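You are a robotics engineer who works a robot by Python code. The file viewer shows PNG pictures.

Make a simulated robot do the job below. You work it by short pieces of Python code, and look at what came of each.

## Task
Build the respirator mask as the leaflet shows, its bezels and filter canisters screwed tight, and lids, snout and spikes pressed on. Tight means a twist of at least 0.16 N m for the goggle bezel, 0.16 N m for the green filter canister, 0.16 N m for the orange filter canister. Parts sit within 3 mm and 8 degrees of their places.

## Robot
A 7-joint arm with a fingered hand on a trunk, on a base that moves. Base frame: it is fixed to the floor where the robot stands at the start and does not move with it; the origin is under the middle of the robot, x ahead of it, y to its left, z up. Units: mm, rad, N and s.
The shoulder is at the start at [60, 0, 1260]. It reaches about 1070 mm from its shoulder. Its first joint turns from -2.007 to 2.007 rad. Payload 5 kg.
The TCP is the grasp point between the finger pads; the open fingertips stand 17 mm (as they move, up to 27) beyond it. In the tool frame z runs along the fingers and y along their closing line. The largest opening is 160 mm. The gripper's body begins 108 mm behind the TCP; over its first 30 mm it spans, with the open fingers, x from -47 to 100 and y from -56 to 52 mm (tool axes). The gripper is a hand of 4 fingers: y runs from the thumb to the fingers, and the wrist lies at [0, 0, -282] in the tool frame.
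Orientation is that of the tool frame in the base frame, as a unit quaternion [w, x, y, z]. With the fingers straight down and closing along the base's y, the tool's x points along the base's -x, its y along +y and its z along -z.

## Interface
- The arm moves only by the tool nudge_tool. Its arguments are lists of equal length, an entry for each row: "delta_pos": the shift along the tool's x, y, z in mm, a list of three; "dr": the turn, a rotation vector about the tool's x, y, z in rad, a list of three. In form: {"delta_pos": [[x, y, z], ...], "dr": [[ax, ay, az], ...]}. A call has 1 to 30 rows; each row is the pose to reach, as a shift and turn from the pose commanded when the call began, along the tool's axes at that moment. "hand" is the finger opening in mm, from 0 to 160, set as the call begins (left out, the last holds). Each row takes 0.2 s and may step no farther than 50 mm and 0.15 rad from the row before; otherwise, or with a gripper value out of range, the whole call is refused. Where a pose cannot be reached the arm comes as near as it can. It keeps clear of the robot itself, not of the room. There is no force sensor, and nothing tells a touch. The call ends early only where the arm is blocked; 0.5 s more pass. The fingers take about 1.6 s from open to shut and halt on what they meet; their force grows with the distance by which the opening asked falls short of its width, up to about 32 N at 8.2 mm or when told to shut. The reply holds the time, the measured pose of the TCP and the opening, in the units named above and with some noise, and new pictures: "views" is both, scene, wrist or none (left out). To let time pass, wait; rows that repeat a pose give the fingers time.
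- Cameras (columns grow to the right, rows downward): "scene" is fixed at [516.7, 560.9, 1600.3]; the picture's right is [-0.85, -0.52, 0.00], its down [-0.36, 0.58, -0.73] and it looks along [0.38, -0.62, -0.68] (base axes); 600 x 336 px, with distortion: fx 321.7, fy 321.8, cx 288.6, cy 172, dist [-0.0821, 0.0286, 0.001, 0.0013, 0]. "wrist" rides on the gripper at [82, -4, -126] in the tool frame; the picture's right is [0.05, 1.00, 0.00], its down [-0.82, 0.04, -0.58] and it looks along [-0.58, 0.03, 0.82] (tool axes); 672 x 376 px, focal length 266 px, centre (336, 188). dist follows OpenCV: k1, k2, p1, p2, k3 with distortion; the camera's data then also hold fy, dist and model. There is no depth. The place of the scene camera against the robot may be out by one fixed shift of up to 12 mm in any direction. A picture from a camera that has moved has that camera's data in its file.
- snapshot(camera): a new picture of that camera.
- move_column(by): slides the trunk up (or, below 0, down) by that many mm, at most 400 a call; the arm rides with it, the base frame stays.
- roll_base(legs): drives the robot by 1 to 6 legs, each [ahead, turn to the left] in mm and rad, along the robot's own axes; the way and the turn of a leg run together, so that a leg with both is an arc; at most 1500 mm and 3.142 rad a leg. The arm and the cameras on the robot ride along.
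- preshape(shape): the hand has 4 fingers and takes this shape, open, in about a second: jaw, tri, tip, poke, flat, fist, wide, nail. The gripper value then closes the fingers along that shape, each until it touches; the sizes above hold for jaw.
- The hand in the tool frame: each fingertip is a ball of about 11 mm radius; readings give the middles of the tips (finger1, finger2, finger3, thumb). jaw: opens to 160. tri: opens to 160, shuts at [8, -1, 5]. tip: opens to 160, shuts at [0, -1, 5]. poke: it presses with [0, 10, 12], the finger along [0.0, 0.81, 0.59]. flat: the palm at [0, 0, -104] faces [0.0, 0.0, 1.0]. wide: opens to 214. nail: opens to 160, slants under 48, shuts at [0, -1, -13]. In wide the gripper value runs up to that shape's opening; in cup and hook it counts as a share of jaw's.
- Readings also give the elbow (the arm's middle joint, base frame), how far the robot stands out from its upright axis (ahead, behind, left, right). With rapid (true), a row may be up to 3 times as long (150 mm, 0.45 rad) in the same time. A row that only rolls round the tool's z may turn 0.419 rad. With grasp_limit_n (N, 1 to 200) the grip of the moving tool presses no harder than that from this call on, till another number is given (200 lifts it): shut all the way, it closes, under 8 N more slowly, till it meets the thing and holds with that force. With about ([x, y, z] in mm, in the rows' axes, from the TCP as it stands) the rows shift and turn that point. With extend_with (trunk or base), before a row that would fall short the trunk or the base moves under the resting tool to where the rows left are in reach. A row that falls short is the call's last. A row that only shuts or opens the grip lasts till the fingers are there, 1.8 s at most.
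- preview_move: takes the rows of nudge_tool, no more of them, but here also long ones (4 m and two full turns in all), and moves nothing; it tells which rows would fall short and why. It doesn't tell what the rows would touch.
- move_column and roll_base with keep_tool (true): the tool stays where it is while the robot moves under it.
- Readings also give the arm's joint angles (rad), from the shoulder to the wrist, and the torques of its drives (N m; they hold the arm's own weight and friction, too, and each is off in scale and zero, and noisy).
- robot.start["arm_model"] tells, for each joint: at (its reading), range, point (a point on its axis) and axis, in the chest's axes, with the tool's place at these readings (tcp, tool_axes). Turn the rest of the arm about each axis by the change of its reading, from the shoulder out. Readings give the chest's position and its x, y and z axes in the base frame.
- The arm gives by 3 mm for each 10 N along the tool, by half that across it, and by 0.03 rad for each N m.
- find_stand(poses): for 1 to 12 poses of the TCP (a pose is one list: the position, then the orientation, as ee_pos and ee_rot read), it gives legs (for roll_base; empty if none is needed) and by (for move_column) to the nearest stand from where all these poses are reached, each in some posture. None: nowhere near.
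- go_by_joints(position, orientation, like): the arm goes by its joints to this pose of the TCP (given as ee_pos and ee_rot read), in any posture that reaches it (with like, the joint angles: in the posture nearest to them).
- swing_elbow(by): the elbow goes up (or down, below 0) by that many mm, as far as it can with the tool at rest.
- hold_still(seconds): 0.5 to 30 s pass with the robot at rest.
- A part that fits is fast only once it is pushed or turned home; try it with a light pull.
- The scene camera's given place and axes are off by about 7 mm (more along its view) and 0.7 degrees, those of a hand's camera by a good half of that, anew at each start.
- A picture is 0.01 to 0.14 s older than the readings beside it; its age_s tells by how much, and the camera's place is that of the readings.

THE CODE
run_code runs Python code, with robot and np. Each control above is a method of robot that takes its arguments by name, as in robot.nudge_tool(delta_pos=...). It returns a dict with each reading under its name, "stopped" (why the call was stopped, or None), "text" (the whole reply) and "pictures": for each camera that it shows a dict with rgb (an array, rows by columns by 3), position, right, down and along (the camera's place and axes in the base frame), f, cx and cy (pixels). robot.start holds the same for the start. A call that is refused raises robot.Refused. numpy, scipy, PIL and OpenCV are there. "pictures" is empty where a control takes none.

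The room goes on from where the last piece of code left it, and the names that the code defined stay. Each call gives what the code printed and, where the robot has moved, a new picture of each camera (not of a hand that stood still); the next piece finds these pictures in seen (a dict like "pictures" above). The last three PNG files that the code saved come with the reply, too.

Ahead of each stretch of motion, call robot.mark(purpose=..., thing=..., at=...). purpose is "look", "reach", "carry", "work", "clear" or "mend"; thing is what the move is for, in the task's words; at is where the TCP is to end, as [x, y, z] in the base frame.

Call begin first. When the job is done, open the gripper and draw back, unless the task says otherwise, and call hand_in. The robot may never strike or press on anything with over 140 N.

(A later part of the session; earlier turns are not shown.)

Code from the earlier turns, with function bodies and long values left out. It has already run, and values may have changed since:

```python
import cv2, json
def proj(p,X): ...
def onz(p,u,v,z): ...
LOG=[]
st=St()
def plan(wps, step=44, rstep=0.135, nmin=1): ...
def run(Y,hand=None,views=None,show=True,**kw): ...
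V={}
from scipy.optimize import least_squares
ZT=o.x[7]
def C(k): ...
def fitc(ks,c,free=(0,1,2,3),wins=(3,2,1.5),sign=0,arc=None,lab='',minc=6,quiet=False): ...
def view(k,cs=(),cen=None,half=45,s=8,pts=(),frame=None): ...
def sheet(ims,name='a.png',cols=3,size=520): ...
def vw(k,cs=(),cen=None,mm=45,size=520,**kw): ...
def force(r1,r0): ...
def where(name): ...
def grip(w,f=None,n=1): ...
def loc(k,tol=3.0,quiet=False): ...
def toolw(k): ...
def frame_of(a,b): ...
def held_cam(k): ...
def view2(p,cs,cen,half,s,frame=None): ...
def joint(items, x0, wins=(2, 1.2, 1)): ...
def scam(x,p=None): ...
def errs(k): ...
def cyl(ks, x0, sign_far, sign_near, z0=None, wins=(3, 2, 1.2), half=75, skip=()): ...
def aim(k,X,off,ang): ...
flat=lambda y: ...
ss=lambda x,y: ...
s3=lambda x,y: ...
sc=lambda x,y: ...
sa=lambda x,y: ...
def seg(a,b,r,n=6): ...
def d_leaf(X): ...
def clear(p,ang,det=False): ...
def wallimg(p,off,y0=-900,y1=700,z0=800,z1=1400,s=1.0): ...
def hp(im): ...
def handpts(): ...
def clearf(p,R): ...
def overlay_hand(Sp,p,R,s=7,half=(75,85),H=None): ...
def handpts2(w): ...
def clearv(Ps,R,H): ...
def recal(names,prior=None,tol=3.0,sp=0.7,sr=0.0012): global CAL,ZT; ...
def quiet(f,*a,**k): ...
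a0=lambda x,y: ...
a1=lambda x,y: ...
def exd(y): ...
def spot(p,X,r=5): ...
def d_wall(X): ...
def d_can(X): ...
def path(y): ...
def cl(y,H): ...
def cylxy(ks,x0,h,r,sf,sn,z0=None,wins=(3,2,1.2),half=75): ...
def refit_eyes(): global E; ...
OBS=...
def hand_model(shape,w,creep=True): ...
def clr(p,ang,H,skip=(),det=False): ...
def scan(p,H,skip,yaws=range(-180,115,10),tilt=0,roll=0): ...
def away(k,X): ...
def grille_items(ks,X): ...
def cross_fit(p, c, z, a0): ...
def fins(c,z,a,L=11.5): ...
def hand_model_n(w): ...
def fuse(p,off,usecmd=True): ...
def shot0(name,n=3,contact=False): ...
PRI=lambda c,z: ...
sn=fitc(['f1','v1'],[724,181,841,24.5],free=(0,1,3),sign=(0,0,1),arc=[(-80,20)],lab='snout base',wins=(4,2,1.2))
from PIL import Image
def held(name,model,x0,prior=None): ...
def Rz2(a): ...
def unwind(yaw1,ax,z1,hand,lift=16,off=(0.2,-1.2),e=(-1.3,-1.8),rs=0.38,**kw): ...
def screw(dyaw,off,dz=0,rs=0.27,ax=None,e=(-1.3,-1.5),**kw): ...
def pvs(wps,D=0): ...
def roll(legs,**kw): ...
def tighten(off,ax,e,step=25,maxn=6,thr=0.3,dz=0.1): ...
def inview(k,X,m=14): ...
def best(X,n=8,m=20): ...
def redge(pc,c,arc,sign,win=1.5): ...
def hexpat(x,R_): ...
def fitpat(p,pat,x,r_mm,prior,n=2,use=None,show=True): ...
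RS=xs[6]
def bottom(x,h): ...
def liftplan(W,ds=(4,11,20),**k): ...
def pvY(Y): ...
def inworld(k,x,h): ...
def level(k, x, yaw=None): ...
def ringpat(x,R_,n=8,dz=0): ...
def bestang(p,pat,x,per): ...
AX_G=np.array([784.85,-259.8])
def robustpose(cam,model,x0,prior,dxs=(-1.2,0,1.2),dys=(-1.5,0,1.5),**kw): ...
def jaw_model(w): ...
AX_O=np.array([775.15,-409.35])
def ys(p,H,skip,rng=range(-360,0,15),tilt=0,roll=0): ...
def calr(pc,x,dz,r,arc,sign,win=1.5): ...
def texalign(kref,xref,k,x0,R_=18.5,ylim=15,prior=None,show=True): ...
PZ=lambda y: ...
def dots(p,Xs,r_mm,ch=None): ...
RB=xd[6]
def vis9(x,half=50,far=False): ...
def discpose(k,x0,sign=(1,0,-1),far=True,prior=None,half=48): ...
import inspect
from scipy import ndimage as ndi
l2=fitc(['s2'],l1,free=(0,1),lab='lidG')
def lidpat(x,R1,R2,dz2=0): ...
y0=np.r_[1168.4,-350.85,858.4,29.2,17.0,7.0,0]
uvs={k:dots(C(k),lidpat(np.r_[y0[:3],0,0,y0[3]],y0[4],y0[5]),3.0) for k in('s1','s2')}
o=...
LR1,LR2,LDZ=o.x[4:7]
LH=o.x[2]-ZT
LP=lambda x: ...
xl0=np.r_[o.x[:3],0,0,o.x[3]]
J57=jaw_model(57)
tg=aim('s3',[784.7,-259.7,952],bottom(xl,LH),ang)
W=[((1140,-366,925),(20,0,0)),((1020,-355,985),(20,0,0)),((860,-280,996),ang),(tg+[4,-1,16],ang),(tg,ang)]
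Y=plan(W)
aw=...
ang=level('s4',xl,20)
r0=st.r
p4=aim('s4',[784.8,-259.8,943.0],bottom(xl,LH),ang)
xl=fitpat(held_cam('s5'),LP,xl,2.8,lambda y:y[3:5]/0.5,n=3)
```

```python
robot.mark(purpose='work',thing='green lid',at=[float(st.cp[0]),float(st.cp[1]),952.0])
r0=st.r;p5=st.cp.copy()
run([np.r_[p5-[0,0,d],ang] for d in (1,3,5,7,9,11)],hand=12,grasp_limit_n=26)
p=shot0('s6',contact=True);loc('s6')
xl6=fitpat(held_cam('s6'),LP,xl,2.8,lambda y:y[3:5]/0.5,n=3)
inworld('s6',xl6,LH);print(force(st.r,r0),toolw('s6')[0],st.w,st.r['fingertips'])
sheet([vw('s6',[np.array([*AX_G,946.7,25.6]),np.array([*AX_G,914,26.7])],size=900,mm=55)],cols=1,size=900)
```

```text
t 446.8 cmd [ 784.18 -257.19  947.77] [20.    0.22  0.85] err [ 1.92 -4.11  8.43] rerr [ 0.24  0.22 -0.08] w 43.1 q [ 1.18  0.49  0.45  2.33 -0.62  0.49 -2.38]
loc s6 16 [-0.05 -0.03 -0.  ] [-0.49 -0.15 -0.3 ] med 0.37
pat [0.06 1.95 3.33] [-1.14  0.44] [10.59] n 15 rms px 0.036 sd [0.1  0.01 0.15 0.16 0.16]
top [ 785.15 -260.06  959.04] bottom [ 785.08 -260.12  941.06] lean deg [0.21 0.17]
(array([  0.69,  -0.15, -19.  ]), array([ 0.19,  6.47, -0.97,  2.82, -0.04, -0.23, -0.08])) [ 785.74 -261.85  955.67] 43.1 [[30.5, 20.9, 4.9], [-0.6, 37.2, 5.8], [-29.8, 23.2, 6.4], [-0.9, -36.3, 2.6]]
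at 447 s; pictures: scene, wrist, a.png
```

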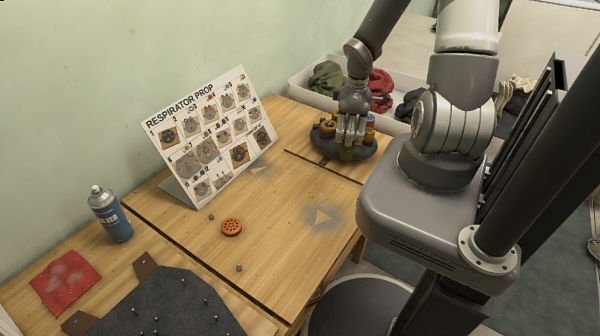

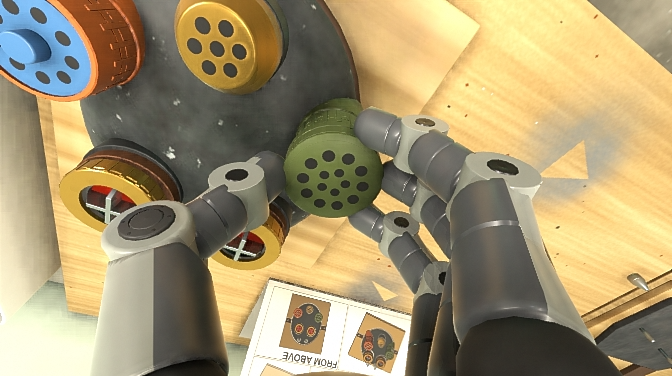

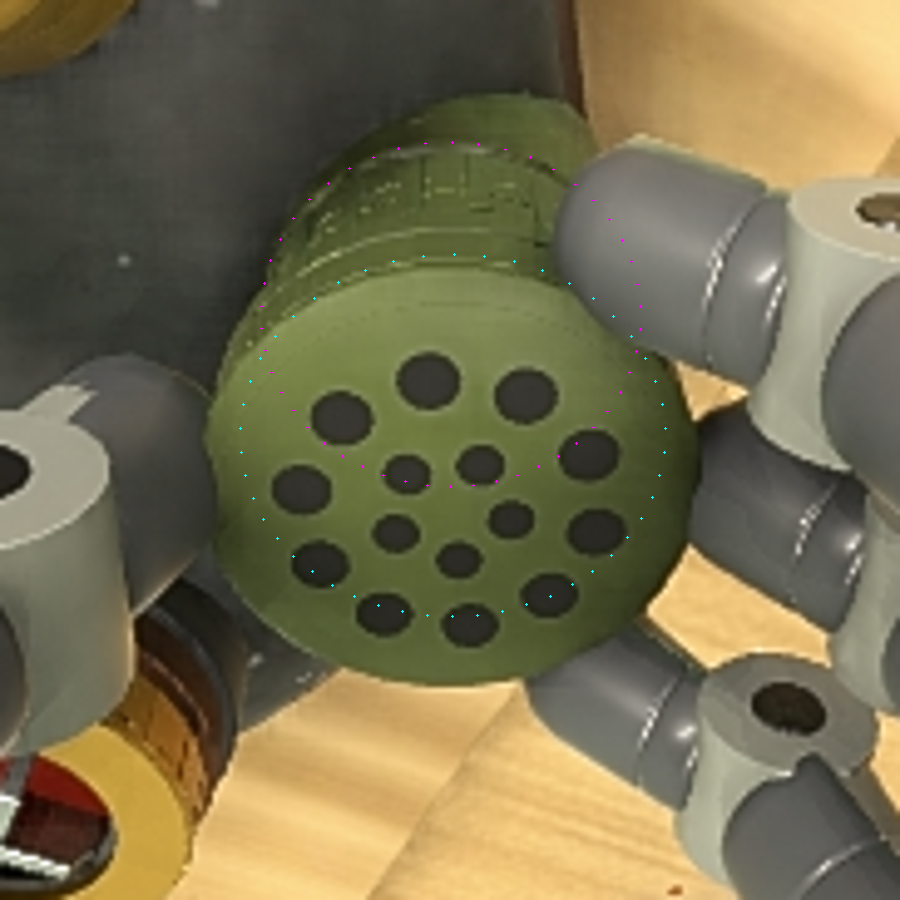

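```python
run([np.r_[p5+[0,0,d],ang] for d in (-7,-3,0,1.5)])
p=shot0('s7',contact=True);loc('s7')
xl7=fitpat(held_cam('s7'),LP,xl,2.8,lambda y:y[3:5]/0.5,n=3)
inworld('s7',xl7,LH);print(force(st.r,r0),toolw('s7')[0],st.w,st.r['fingertips'])
```

```text
t 448.1 cmd [ 784.18 -257.19  960.27] [20.    0.22  0.85] err [-0.58 -4.71  1.43] rerr [0.1  0.32 0.15] w 41.5 q [ 1.2   0.47  0.46  2.33 -0.61  0.51 -2.39]
loc s7 16 [ 0.   -0.11  0.09] [ 0.68  0.21 -0.27] med 0.23
pat [0.17 2.46 1.82] [-1.4   1.07] [10.66] n 15 rms px 0.033 sd [0.1  0.01 0.15 0.16 0.16]
top [ 784.43 -258.95  963.75] bottom [ 784.19 -259.17  945.77] lean deg [0.77 0.68]
(array([-0.95,  0.83, -1.34]), array([-0.43,  1.26, -0.32,  0.4 ,  0.07,  0.37,  0.03])) [ 785.11 -261.29  961.88] 41.5 [[30.6, 21.9, 6.5], [-0.3, 37.5, 6.8], [-29.8, 23.2, 6.4], [0.1, -35.9, 4.3]]
at 448 s; pictures: scene, wrist
```

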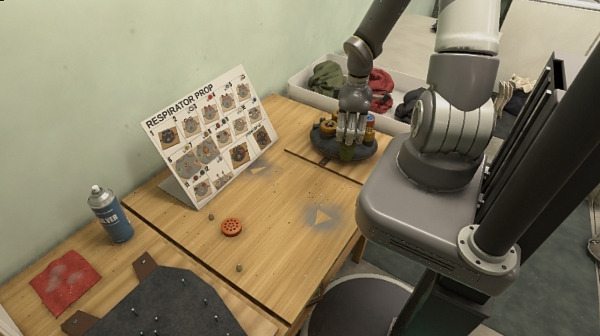

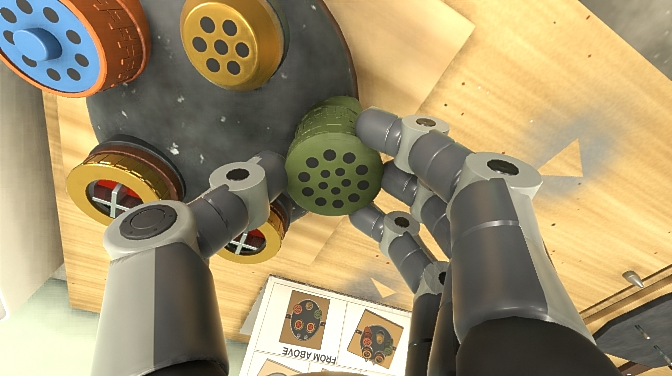

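```python
p6=p5+[0.34,-0.94,0];ang=(20,0.5,1.1)
run([np.r_[p6-[0,0,d],ang] for d in (1,4,7,10,13,15,17)],hand=12,grasp_limit_n=32)
p=shot0('s8',contact=True);loc('s8')
xl8=fitpat(held_cam('s8'),LP,xl6,2.8,lambda y:y[3:5]/0.5,n=3)
inworld('s8',xl8,LH);print(force(st.r,r0),toolw('s8')[0],st.w,st.r['fingertips'])
sheet([vw('s8',[np.array([*AX_G,946.7,25.6]),np.array([*AX_G,914,26.7])],size=900,mm=55)],cols=1,size=900)
```

```text
t 449.8 cmd [ 784.52 -258.13  941.77] [20.   0.5  1.1] err [ 1.38 -4.57 10.03] rerr [-0.08  0.3  -0.3 ] w 42.8 q [ 1.19  0.5   0.45  2.32 -0.62  0.49 -2.37]
loc s8 15 [ 0.01  0.03 -0.04] [-0.41  0.22  0.13] med 0.25
pat [0.09 2.62 5.57] [-1.24  0.72] [11.52] n 15 rms px 0.031 sd [0.1  0.01 0.14 0.15 0.15]
top [ 784.96 -260.05  958.74] bottom [ 784.86 -260.09  940.76] lean deg [0.34 0.14]
(array([  1.42,  -0.75, -31.23]), array([-0.28, 10.27, -1.58,  4.56, -0.25, -0.51, -0.18])) [ 785.76 -262.42  953.11] 42.8 [[29.8, 20.7, 3.7], [-0.3, 37.5, 6.8], [-30.2, 22.3, 4.9], [-0.1, -35.0, 2.9]]
at 450 s; pictures: scene, wrist, a.png
```

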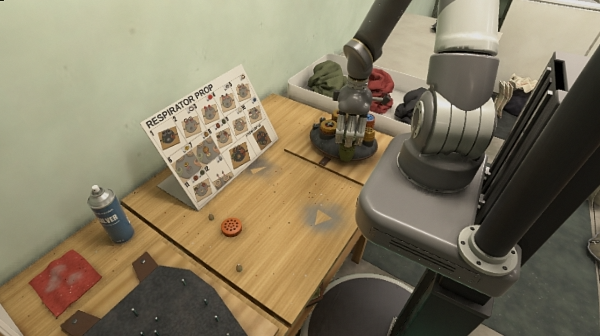

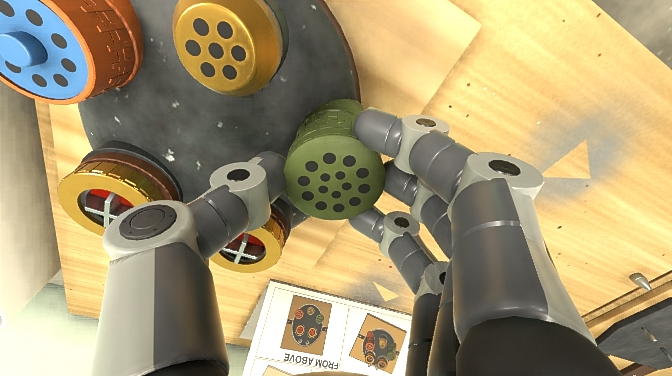

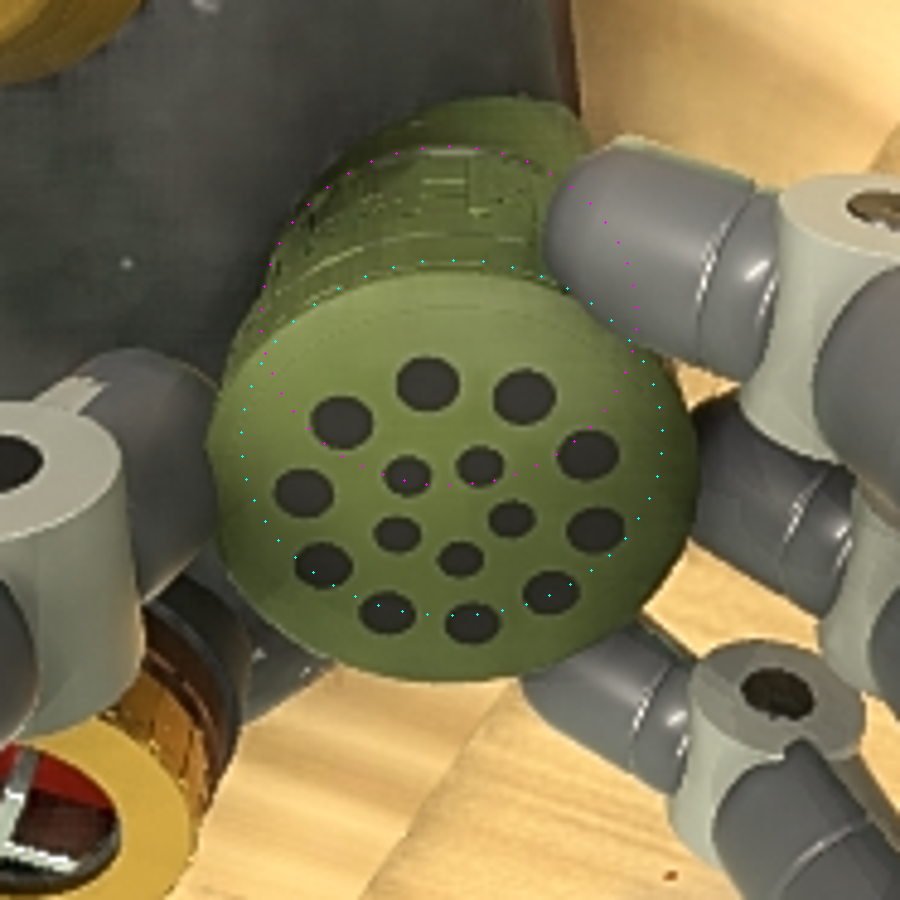

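```python
run([np.r_[p6[0],p6[1],zz,ang] for zz in (947,952,955,957.2)])
p=shot0('s9',contact=True);loc('s9')
xl9=fitpat(held_cam('s9'),LP,xl6,2.8,lambda y:y[3:5]/0.5,n=3)
inworld('s9',xl9,LH);print(force(st.r,r0),toolw('s9')[0],st.w,st.r['fingertips'])
```

```text
t 450.8 cmd [ 784.52 -258.13  957.2 ] [20.   0.5  1.1] err [ 1.18 -3.97  2.4 ] rerr [0.02 0.42 0.04] w 42.2 q [ 1.2   0.48  0.46  2.33 -0.61  0.51 -2.39]
loc s9 16 [-0.03 -0.12 -0.03] [-0.04 -0.17  0.08] med 0.15
pat [0.3  2.98 3.94] [-2.29  0.92] [12.14] n 15 rms px 0.039 sd [0.1  0.01 0.15 0.17 0.16]
top [ 785.2  -259.62  963.4 ] bottom [ 785.1  -260.04  945.42] lean deg [0.29 1.33]
(array([-0.14, -0.16, -1.76]), array([-0.17,  0.62, -0.35,  0.18, -0.02,  0.02,  0.04])) [ 785.92 -262.44  959.39] 42.2 [[30.0, 20.4, 5.2], [0.2, 37.9, 6.3], [-30.2, 22.8, 4.9], [-0.1, -35.0, 2.9]]
at 451 s; pictures: scene, wrist
```

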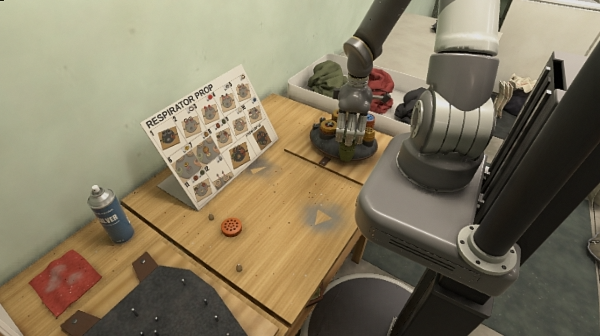

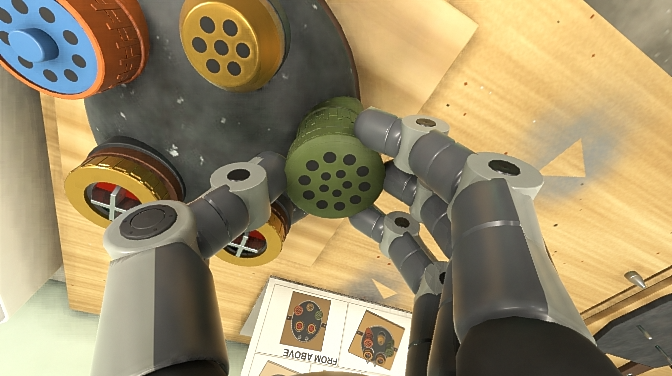

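```python
for k in V:
    p=V[k]
    if 'cp' in p and np.hypot(p['cp'][0]-744,p['cp'][1]+332)<15: print(k,p['cp'],toolw(k)[0])
# views that show the leaflet's lower left panels
def leafpt(a,b):
    P0=np.array([1072,169,842.]);P1=np.array([1056,-252,842.]);P2=np.array([1218,165,1106.])
    return P0+a*(P1-P0)+b*(P2-P0)
for a,b in((0.1,0.15),(0.7,0.15),(0.9,0.45)):
    X=leafpt(a,b);L=[(round(np.linalg.norm(X-V[k]['position'])),k) for k in V if 'position' in V[k] and V[k]['rgb'].shape[1]==672 and inview(k,X,40)]
    print(sorted(L)[:12])
import os;print([f_ for f_ in os.listdir('.') if f_.endswith('png')])
```

```text
v1 [ 736.9 -338.4 1208. ] [ 735.79 -338.81 1207.98]
k5 [ 742.52 -331.05  947.  ] [ 741.46 -332.41  948.97]
k6 [ 742.52 -331.45  934.  ] [ 742.41 -332.44  935.6 ]
k7 [ 741.32 -331.45  926.4 ] [ 741.37 -332.63  927.84]
k8 [ 741.32 -331.45  954.4 ] [ 740.86 -332.86  955.89]
l4 [ 743.35 -331.77  956.  ] [ 742.83 -333.67  956.84]
l5 [ 742.23 -332.09  940.32] [ 741.54 -334.2   942.76]
l6 [ 743.03 -331.59  937.82] [ 741.92 -333.89  938.94]
l7 [ 743.23 -331.59  929.32] [ 741.87 -335.3   937.  ]
l8 [ 743.23 -331.59  939.2 ] [ 741.66 -335.25  938.07]
[(190, 'c2'), (191, 'c3'), (204, 'c4'), (207, 'r2'), (209, 'c1'), (226, 'r3'), (228, 'r1'), (237, 'n18'), (238, 'r0'), (245, 'g2'), (246, 'g3'), (246, 'g9')]
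[(165, 'e6'), (165, 'e7'), (166, 'e5'), (169, 'e2'), (171, 'e3'), (181, 'e8'), (186, 'e4'), (196, 'e1'), (223, 'g8'), (223, 'g9'), (224, 'g2'), (224, 'g3')]
[(337, 'j10'), (337, 'j8'), (338, 'j5'), (338, 'v3'), (343, 'j4'), (449, 'v2'), (613, 'v1')]
['a.png', 'c.png', 's.png', 'w.png', 'b.png']
at 451 s; pictures: none, as the robot has not moved
```

```python
def rect(k,a0,a1,b0,b1,sc=3.2):
    p=C(k);aa,bb=np.meshgrid(np.linspace(a0,a1,int((a1-a0)*421*sc)),np.linspace(b1,b0,int((b1-b0)*302*sc)))
    P0=np.array([1072,169,842.]);P1=np.array([1056,-252,842.]);P2=np.array([1218,165,1106.])
    X=P0+aa[...,None]*(P1-P0)+bb[...,None]*(P2-P0);uv=proj(p,X.reshape(-1,3)).reshape(*aa.shape,2).astype(np.float32)
    return cv2.remap(p['rgb'],uv[...,0],uv[...,1],cv2.INTER_CUBIC)
Image.fromarray(rect('v3',0,1,0,0.95,4)).save('a.png')
Image.fromarray(np.vstack([np.hstack([rect('c2',0,0.5,0,0.35,4),rect('g9',0,0.5,0,0.35,4)]),np.hstack([rect('e6',0.5,1,0,0.35,4),rect('e1',0.5,1,0,0.35,4)])])).save('b.png')
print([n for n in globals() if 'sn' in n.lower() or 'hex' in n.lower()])
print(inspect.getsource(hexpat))
```

```text
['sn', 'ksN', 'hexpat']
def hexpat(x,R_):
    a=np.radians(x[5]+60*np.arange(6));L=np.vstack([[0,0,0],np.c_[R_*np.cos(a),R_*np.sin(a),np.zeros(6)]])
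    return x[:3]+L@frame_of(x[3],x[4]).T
at 451 s; pictures: a.png, b.png
```

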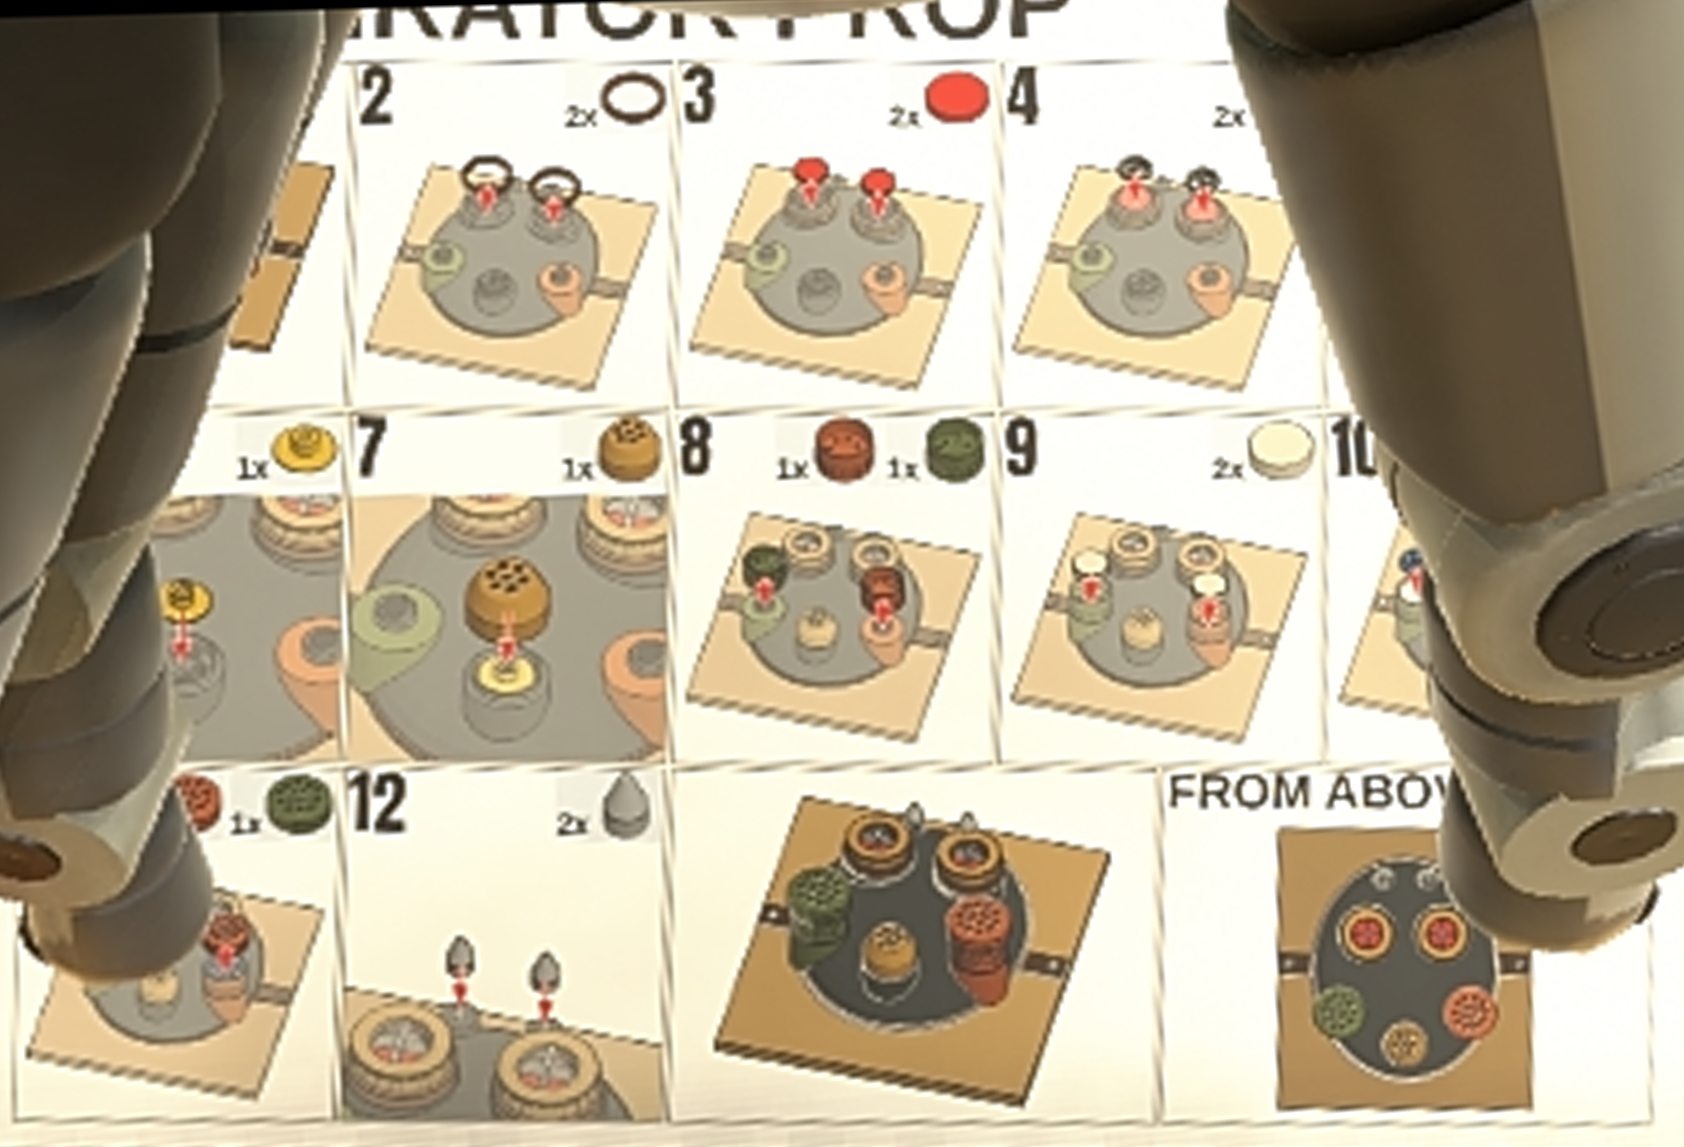

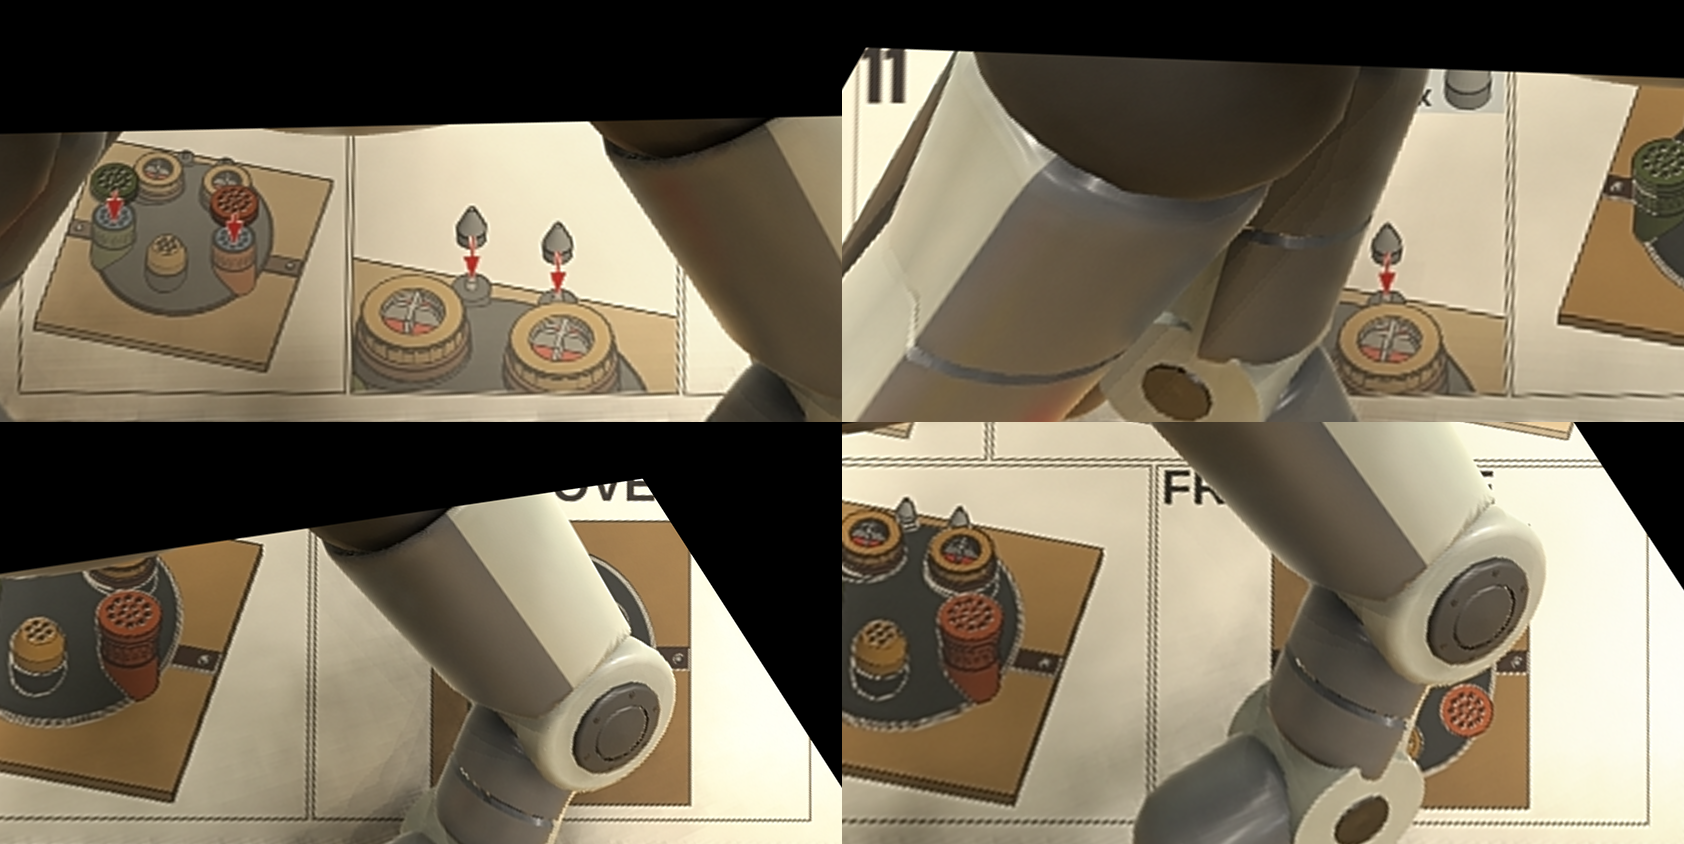

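```python
print(sn)
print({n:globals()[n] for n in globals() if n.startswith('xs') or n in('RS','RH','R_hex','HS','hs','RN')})
for k in('l4','l5','l6','l7','l8'):
    for r_ in LOG:
        pass
i0=[i for i,r_ in enumerate(LOG) if 'cmd' in r_ and abs(r_['cmd'][2]-929.32)<0.02 and abs(r_['cmd'][0]-743.23)<0.05]
for i in range(i0[0]-3,i0[0]+3):
    r_=LOG[i];print(r_['t'],r_.get('cmd'),r_['ee_pos'],r_['grip_width'],force(r_,LOG[i0[0]-1])[0].round(1))
# knob top in r7 and s4,s5
kn=fitc(['r7'],[785.6,-260.3,954,6.1],free=(2,3),lab='knob r7',wins=(2,1.2,1))
sheet([vw('r7',[kn],mm=30),vw('s5',[np.r_[AX_O,954,6.1]],mm=30),vw('l6',[np.r_[744.2,-332.4,950.6,17]],mm=40),vw('l7',[np.r_[744.2,-332.4,950.6,17]],mm=40),vw('l8',[np.r_[744.2,-332.4,950.6,17]],mm=40),vw('s5',[np.r_[744.2,-332.4,950.6,17]],mm=40)])
```

```text
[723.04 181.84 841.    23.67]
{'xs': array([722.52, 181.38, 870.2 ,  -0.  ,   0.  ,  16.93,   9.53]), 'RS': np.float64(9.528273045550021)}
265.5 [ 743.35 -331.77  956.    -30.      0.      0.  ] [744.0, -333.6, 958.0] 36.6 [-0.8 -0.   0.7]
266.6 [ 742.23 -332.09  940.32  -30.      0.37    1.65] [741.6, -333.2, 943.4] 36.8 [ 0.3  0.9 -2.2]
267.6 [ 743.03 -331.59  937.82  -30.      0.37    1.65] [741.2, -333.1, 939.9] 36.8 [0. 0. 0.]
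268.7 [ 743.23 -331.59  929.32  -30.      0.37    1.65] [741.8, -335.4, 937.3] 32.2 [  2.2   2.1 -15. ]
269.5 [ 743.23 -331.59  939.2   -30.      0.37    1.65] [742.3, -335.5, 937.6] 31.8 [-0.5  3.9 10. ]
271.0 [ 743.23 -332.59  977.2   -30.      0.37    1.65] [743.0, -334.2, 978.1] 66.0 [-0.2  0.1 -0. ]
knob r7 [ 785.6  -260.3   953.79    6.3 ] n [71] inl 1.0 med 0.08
at 451 s; pictures: a.png
```

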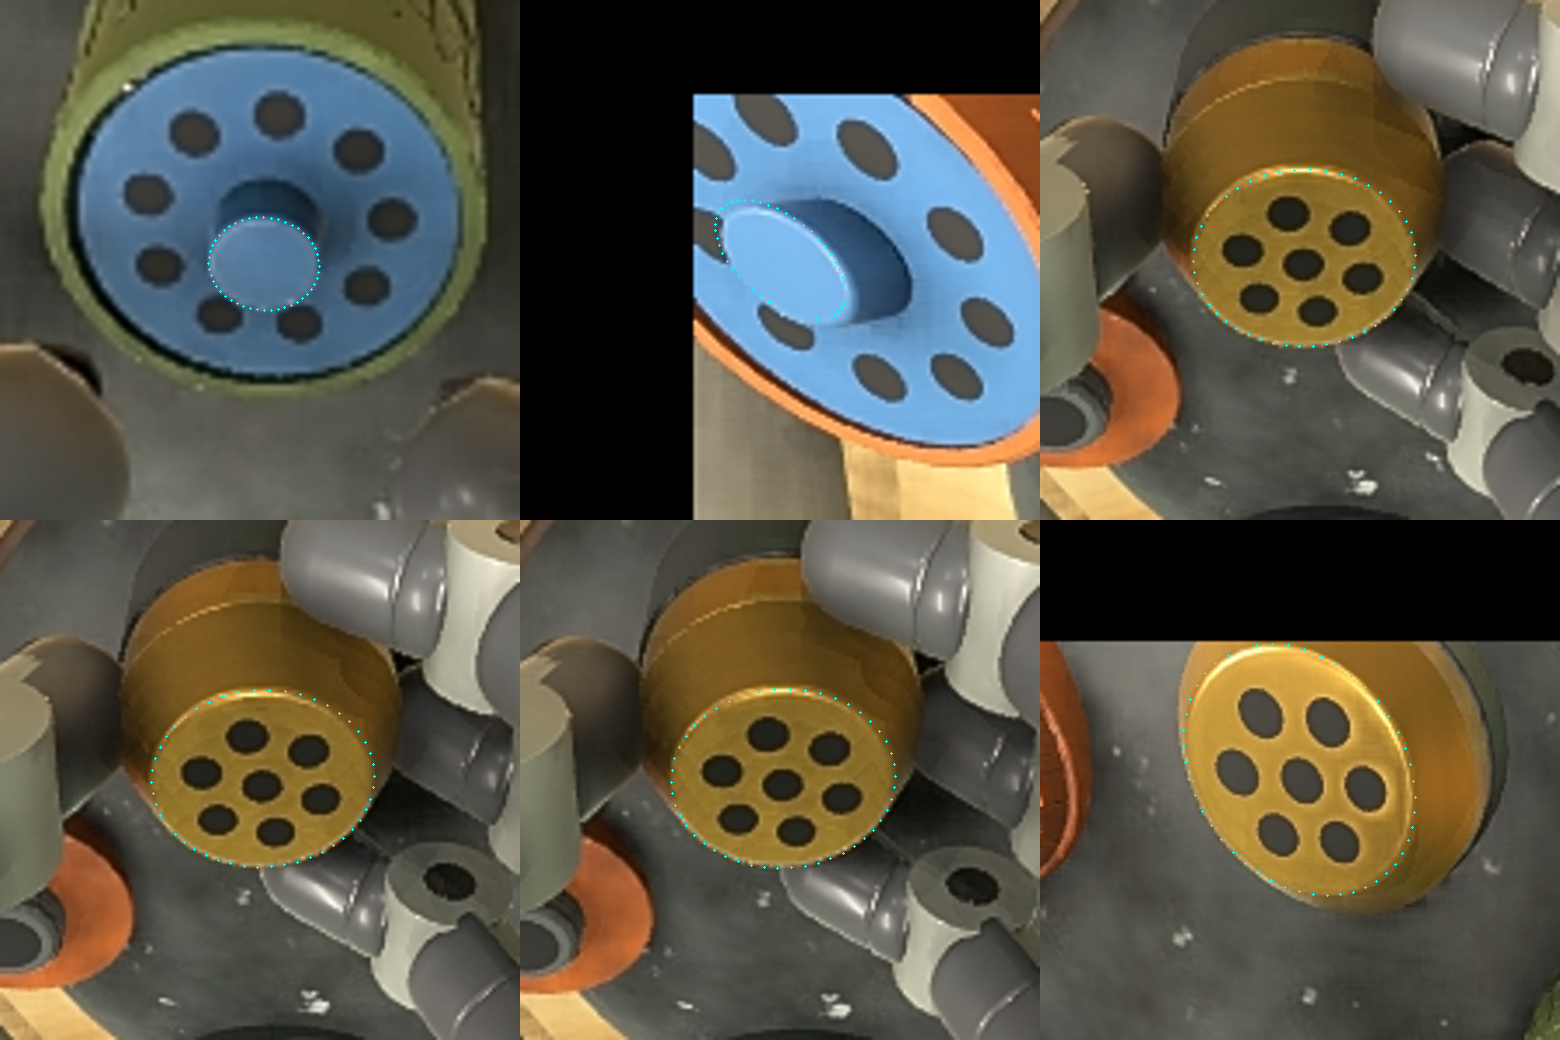

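```python
for k in('l5','l6','l7','l8'):
    tp,tR=toolw(k);best_=None
    import io,contextlib
    for a0 in range(0,60,10):
        f_=io.StringIO()
        with contextlib.redirect_stdout(f_):
            try: x=fitpat(C(k),lambda y:hexpat(y,RS),np.r_[744.2,-332.4,951+(4 if k=='l5' else 0),0,0,a0],2.6,lambda y:y[3:5]/0.2,n=3)
            except Exception as e: continue
        t=f_.getvalue();rms=float(t.split('rms px')[1].split()[0]);n_=int(t.split(' n ')[1].split()[0])
        if n_==7 and(best_ is None or rms<best_[0]): best_=(rms,t)
    print(k,tp,best_[1].strip())
for k in('s4','s5','s6','s7','r7'):
    best_=None
    for a0 in range(0,40,8):
        f_=io.StringIO()
        with contextlib.redirect_stdout(f_):
            try: x=fitpat(C(k),lambda y:ringpat(y,RB,9),np.r_[AX_O,945,0,0,a0],2.9,lambda y:y[3:5]/0.05,n=3)
            except Exception as e: continue
        t=f_.getvalue();rms=float(t.split('rms px')[1].split()[0]);n_=int(t.split(' n ')[1].split()[0])
        if n_>=5 and(best_ is None or rms<best_[0]): best_=(rms,t)
    print(k,best_ and best_[1].strip())
print(RB)
print(best([*AX_G,935],14))
```

```text
l5 [ 741.54 -334.2   942.76] pat [ 742.88 -332.58  955.82] [ 0.04 -1.33] [-13.72] n 7 rms px 0.025 sd [0.23 0.12 0.34 0.33 0.34]
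l6 [ 741.92 -333.89  938.94] pat [ 743.61 -332.31  951.45] [-0.25 -0.86] [-13.76] n 7 rms px 0.022 sd [0.2  0.1  0.3  0.34 0.34]
l7 [ 741.87 -335.3   937.  ] pat [ 744.09 -332.56  951.02] [0.05 0.3 ] [-13.78] n 7 rms px 0.022 sd [0.21 0.1  0.3  0.32 0.31]
l8 [ 741.66 -335.25  938.07] pat [ 744.15 -332.49  950.6 ] [-0.03 -0.11] [-13.84] n 7 rms px 0.02 sd [0.21 0.1  0.3  0.33 0.33]
s4 pat [ 775.66 -408.82  945.74] [-0.03  0.18] [3.39] n 8 rms px 0.474 sd [0.09 0.15 0.19 0.16 0.16]
s5 pat [ 776.36 -409.69  944.94] [-0.09 -0.54] [3.9] n 6 rms px 0.309 sd [0.23 0.31 0.37 0.28 0.34]
s6 pat [ 776.38 -409.71  944.8 ] [ 0.06 -0.86] [4.21] n 6 rms px 0.344 sd [0.21 0.29 0.34 0.27 0.38]
s7 pat [ 776.02 -409.24  944.96] [-0.11 -0.5 ] [3.93] n 6 rms px 0.25 sd [0.22 0.31 0.38 0.29 0.38]
r7 pat [ 775.83 -410.96  944.88] [0.8  0.63] [2.86] n 8 rms px 0.244 sd [0.13 0.91 0.56 0.44 0.38]
14.524366210088345
['m11', 'm10', 'm9', 'm7', 'r6', 'm8', 'm6', 'p6', 'm5', 'j6', 'r5', 's8', 'j9', 's6']
at 451 s; pictures: none, as the robot has not moved
```

```python
ang=level('s9',xl9,20);print(ang)
p7=aim('s9',[784.95,-260.05,940.75],bottom(xl9,LH),ang);print(p7)
run([np.r_[p7+[0,0,d],ang] for d in (2,-1,-4,-7,-10,-12,-12)])
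rp=st.r;print('press',force(st.r,r0)[0],st.p)
run([np.r_[p7+[0,0,d],ang] for d in (-7,-3,-1.5)])
def lidcheck(k,x):
    shot0(k,contact=True);loc(k,quiet=True)
    x=fitpat(held_cam(k),LP,x,2.8,lambda y:y[3:5]/0.5,n=3)
    inworld(k,x,LH);print('F',force(st.r,r0)[0].round(1),'tool',toolw(k)[0],'cmd',st.cp,'w',st.w);return x
xl10=lidcheck('s10',xl9)
```

```text
(20, np.float64(1.2284811622698821), np.float64(2.247550229741143))
[ 784.3  -258.46  952.48]
t 452.3 cmd [ 784.3  -258.46  940.48] [20.    1.23  2.25] err [ 0.6  -4.24 11.42] rerr [ 0.05  0.26 -0.21] w 42.6 q [ 1.22  0.52  0.47  2.31 -0.6   0.51 -2.42]
press [  1.87  -1.14 -30.63] [ 784.9 -262.7  951.9]
t 453.1 cmd [ 784.3  -258.46  950.98] [20.    1.23  2.25] err [ 1.5  -4.74  3.92] rerr [ 0.24  0.53 -0.09] w 42.4 q [ 1.23  0.51  0.48  2.31 -0.59  0.52 -2.43]
pat [0.43 3.12 4.99] [-2.69  1.3 ] [12.77] n 15 rms px 0.034 sd [0.11 0.01 0.15 0.15 0.15]
top [ 784.74 -260.11  958.99] bottom [ 784.66 -260.2   941.01] lean deg [0.26 0.3 ]
F [-1.   0.3 -1.9] tool [ 785.4  -262.95  953.86] cmd [ 784.3  -258.46  950.98] w 42.4
at 453 s; pictures: scene, wrist
```

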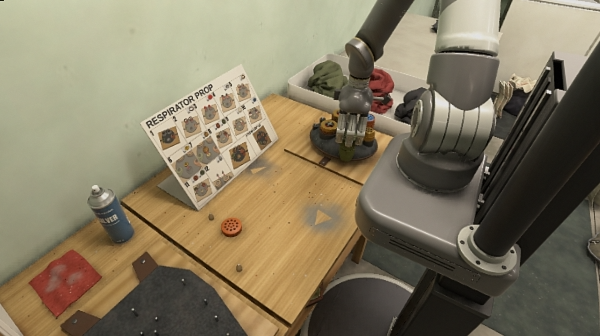

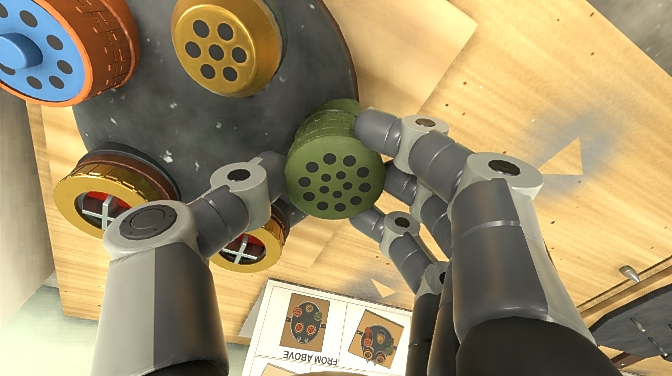

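```python
rn0=st.r
run([np.r_[st.cp+[0,0,1.3],ang]])
xl11=lidcheck('s11',xl10);print(force(st.r,rn0)[0])
```

```text
t 453.6 cmd [ 784.3  -258.46  952.28] [20.    1.23  2.25] err [ 1.5  -4.84  2.92] rerr [ 0.24  0.53 -0.09] w 42.4 q [ 1.23  0.51  0.48  2.31 -0.59  0.51 -2.43]
pat [0.38 3.23 4.87] [-3.04  1.27] [12.87] n 15 rms px 0.048 sd [0.11 0.01 0.16 0.16 0.17]
top [ 784.69 -259.98  959.24] bottom [ 784.65 -260.19  941.26] lean deg [0.1  0.64]
F [-0.5  0.1 -1.7] tool [ 785.44 -262.92  954.22] cmd [ 784.3  -258.46  952.28] w 42.4
[ 0.47 -0.22  0.17]
at 454 s; pictures: scene, wrist
```

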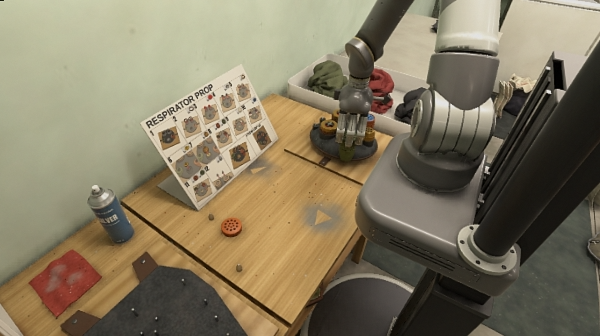

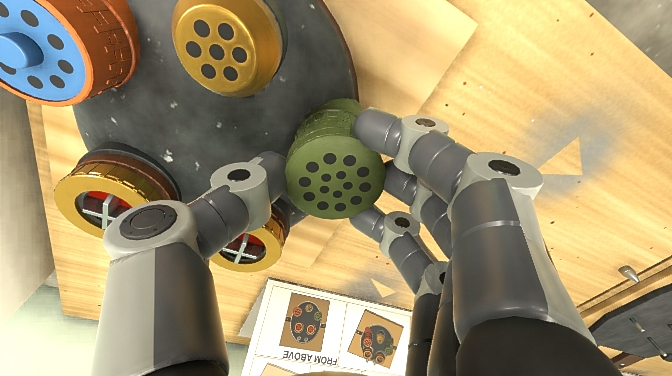

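```python
run([np.r_[st.cp+[0,0,1.2],ang]])
xl12=lidcheck('s12',xl11);print(force(st.r,rn0)[0],st.r['joint torques'],rn0['joint torques'])
```

```text
t 454.0 cmd [ 784.3  -258.46  953.48] [20.    1.23  2.25] err [ 0.7  -4.64  2.52] rerr [0.03 0.37 0.15] w 42.4 q [ 1.23  0.5   0.48  2.32 -0.59  0.51 -2.43]
pat [0.44 3.26 4.76] [-3.03  1.23] [12.94] n 15 rms px 0.048 sd [0.11 0.01 0.16 0.15 0.17]
top [ 784.57 -259.93  959.96] bottom [ 784.56 -260.15  941.98] lean deg [0.01 0.7 ]
F [-0.6  0.6  0.6] tool [ 785.28 -262.93  955.06] cmd [ 784.3  -258.46  953.48] w 42.4
[0.44 0.29 2.53] [-0.55, -18.89, 1.7, -5.48, -0.06, 0.08, 0.02] [0.07, -17.98, 1.56, -5.01, -0.15, 0.13, -0.07]
at 454 s; pictures: scene, wrist
```

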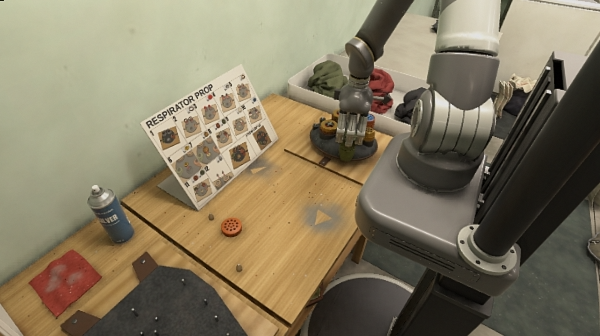

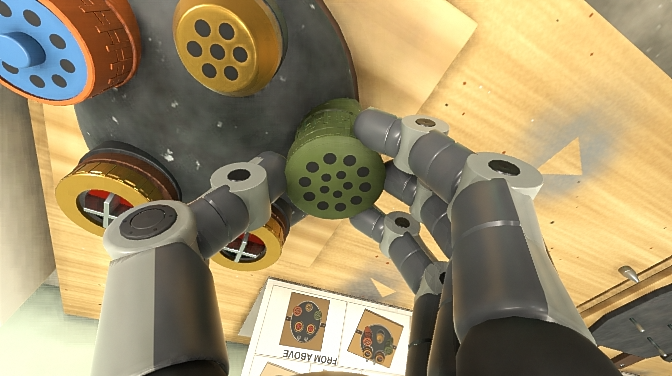

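```python
ang=level('s12',xl12,20);print(ang)
p7=aim('s12',[784.95,-260.05,940.9],bottom(xl12,LH),ang);print(p7)
run([np.r_[p7+[0,0,d],ang] for d in (-2,-6,-10,-13,-16,-18,-19.5)])
xl13=lidcheck('s13',xl12);print(st.r['fingertips'])
sheet([vw('s13',[np.array([*AX_G,946.7,25.6]),np.array([*AX_G,914,26.7])],size=900,mm=55)],cols=1,size=900)
```

```text
(20, np.float64(1.4776694740510932), np.float64(2.89801770893942))
[ 784.68 -258.53  952.37]
t 455.8 cmd [ 784.68 -258.53  932.87] [20.    1.48  2.9 ] err [ 2.22 -7.07  6.73] rerr [-0.15  0.12  0.02] w 39.5 q [ 1.21  0.55  0.45  2.3  -0.61  0.48 -2.41]
pat [ 6.63  4.1  -8.35] [-15.87 -42.04] [-5.16] n 5 rms px 0.643 sd [1.65 0.17 1.97 3.21 3.45]
top [ 791.64 -257.57  931.64] bottom [ 804.4  -257.04  918.98] lean deg [-40.67  -1.68]
F [ -1.3   2.4 -15.7] tool [ 786.77 -264.13  939.63] cmd [ 784.68 -258.53  932.87] w 39.5
[[30.3, 17.3, 3.7], [0.5, 37.0, 6.0], [-29.4, 20.5, 5.1], [-0.5, -30.0, 3.0]]
at 456 s; pictures: scene, wrist, a.png
```

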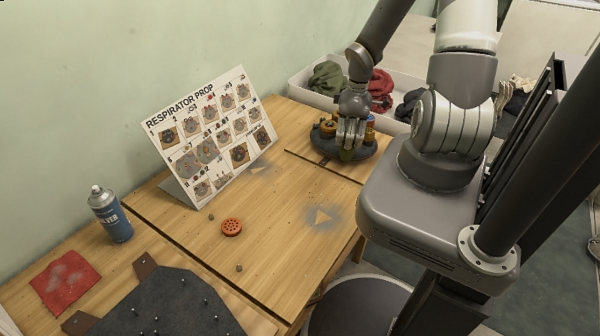

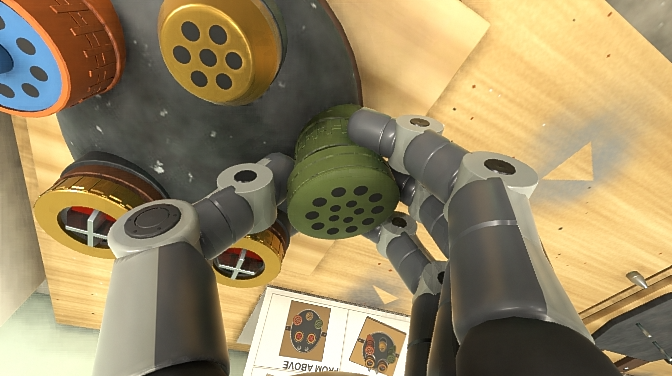

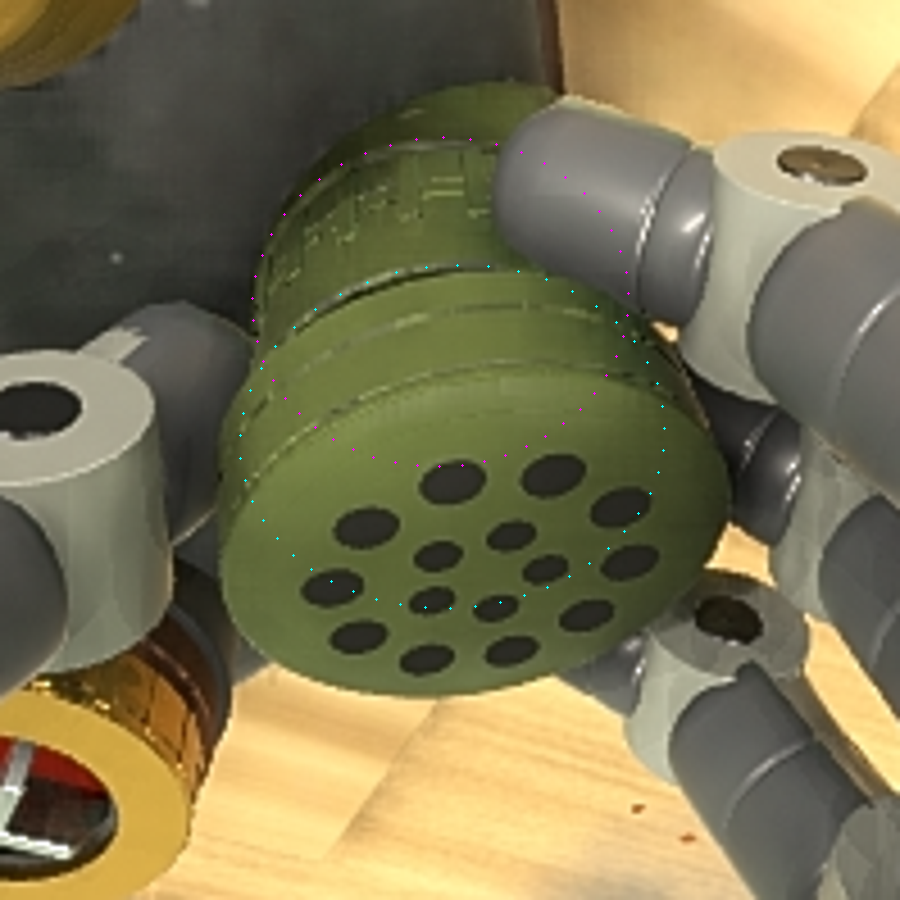

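```python
def lidpnp(k,cen,rad=40,thr=62,p=None):
    p=C(k) if p is None else p;g=p['rgb'].astype(float).max(2);u0,v0=cen
    yy,xx=np.mgrid[:376,:672];m_=(g<thr)&(np.hypot(xx-u0,(yy-v0)*1.3)<rad)
    lb,nn=ndi.label(m_);ar=ndi.sum(m_,lb,range(1,nn+1));cs=np.array(ndi.center_of_mass(m_,lb,range(1,nn+1)))[:,::-1];cs=cs[ar>8]
    return cs
cs=lidpnp('s13',(343,211),38);print(len(cs))
p=C('s13');bst=None
for a0 in (0,15,30,45,60):
  for tl in (0.15,0.35):
    x=np.r_[790,-257,963,-0.1,tl,a0]
    x[:3]=onz(p,*cs.mean(0),963)
    def res(y):
        uv=proj(p,LP(y));d=cs[:,None]-uv[None];j=np.linalg.norm(d,axis=2).argmin(1);return d[np.arange(len(cs)),j].ravel()
    o=least_squares(res,x,x_scale=[1,1,1,.02,.02,1],loss='soft_l1')
    if bst is None or o.cost<bst.cost: bst=o
xw=fitpat(p,LP,bst.x,2.6,lambda y:y[3:5]/5,n=2)
F=frame_of(xw[3],xw[4]);n_=F[:,2];print('lean',np.degrees(n_[:2]),'bottom centre',xw[:3]-n_*LH)
th=np.radians(np.arange(0,360,30));Bc=xw[:3]-n_*LH+np.c_[26.1*np.cos(th),26.1*np.sin(th),0*th]@F.T
print(np.c_[np.degrees(th),np.hypot(Bc[:,0]-784.9,Bc[:,1]+260),Bc[:,2]].round(1))
tp,tR=toolw('s13');T=tp+np.array(st.r['fingertips'])@tR.T;print(T,np.hypot(T[:,0]-784.9,T[:,1]+260))
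Image.fromarray(np.vstack([view('s13',[np.r_[xw[:3]-n_*LH,28.8],np.r_[xw[:3]-n_*2,28.8]],xw[:3]-n_*12,75,7,frame=F)])).save('a.png')
s_=robot.snapshot(camera='scene');Image.fromarray(s_['pictures']['scene']['rgb']).crop((300,90,400,180)).resize((1000,900),Image.BICUBIC).save('b.png')
```

```text
15
pat [ 787.35 -255.88  964.16] [-11.36   7.55] [-34.89] n 15 rms px 0.173 sd [0.09 0.05 0.12 0.1  0.1 ]
lean [ 7.48 11.25] bottom centre [ 785.01 -259.41  946.68]
[[  0.   26.  943.3]
 [ 30.   25.9 941.2]
 [ 60.   25.9 940.5]
 [ 90.   26.2 941.6]
 [120.   26.4 943.9]
 [150.   26.3 947.1]
 [180.   25.8 950.1]
 [210.   25.1 952.2]
 [240.   24.8 952.8]
 [270.   25.  951.8]
 [300.   25.5 949.4]
 [330.   25.9 946.3]]
[[ 752.4  -258.06  936.07]
 [ 773.65 -229.26  935.4 ]
 [ 807.39 -234.57  936.19]
 [ 797.53 -291.94  935.2 ]] [32.56 32.73 33.95 34.35]
at 456 s; pictures: a.png, b.png
```

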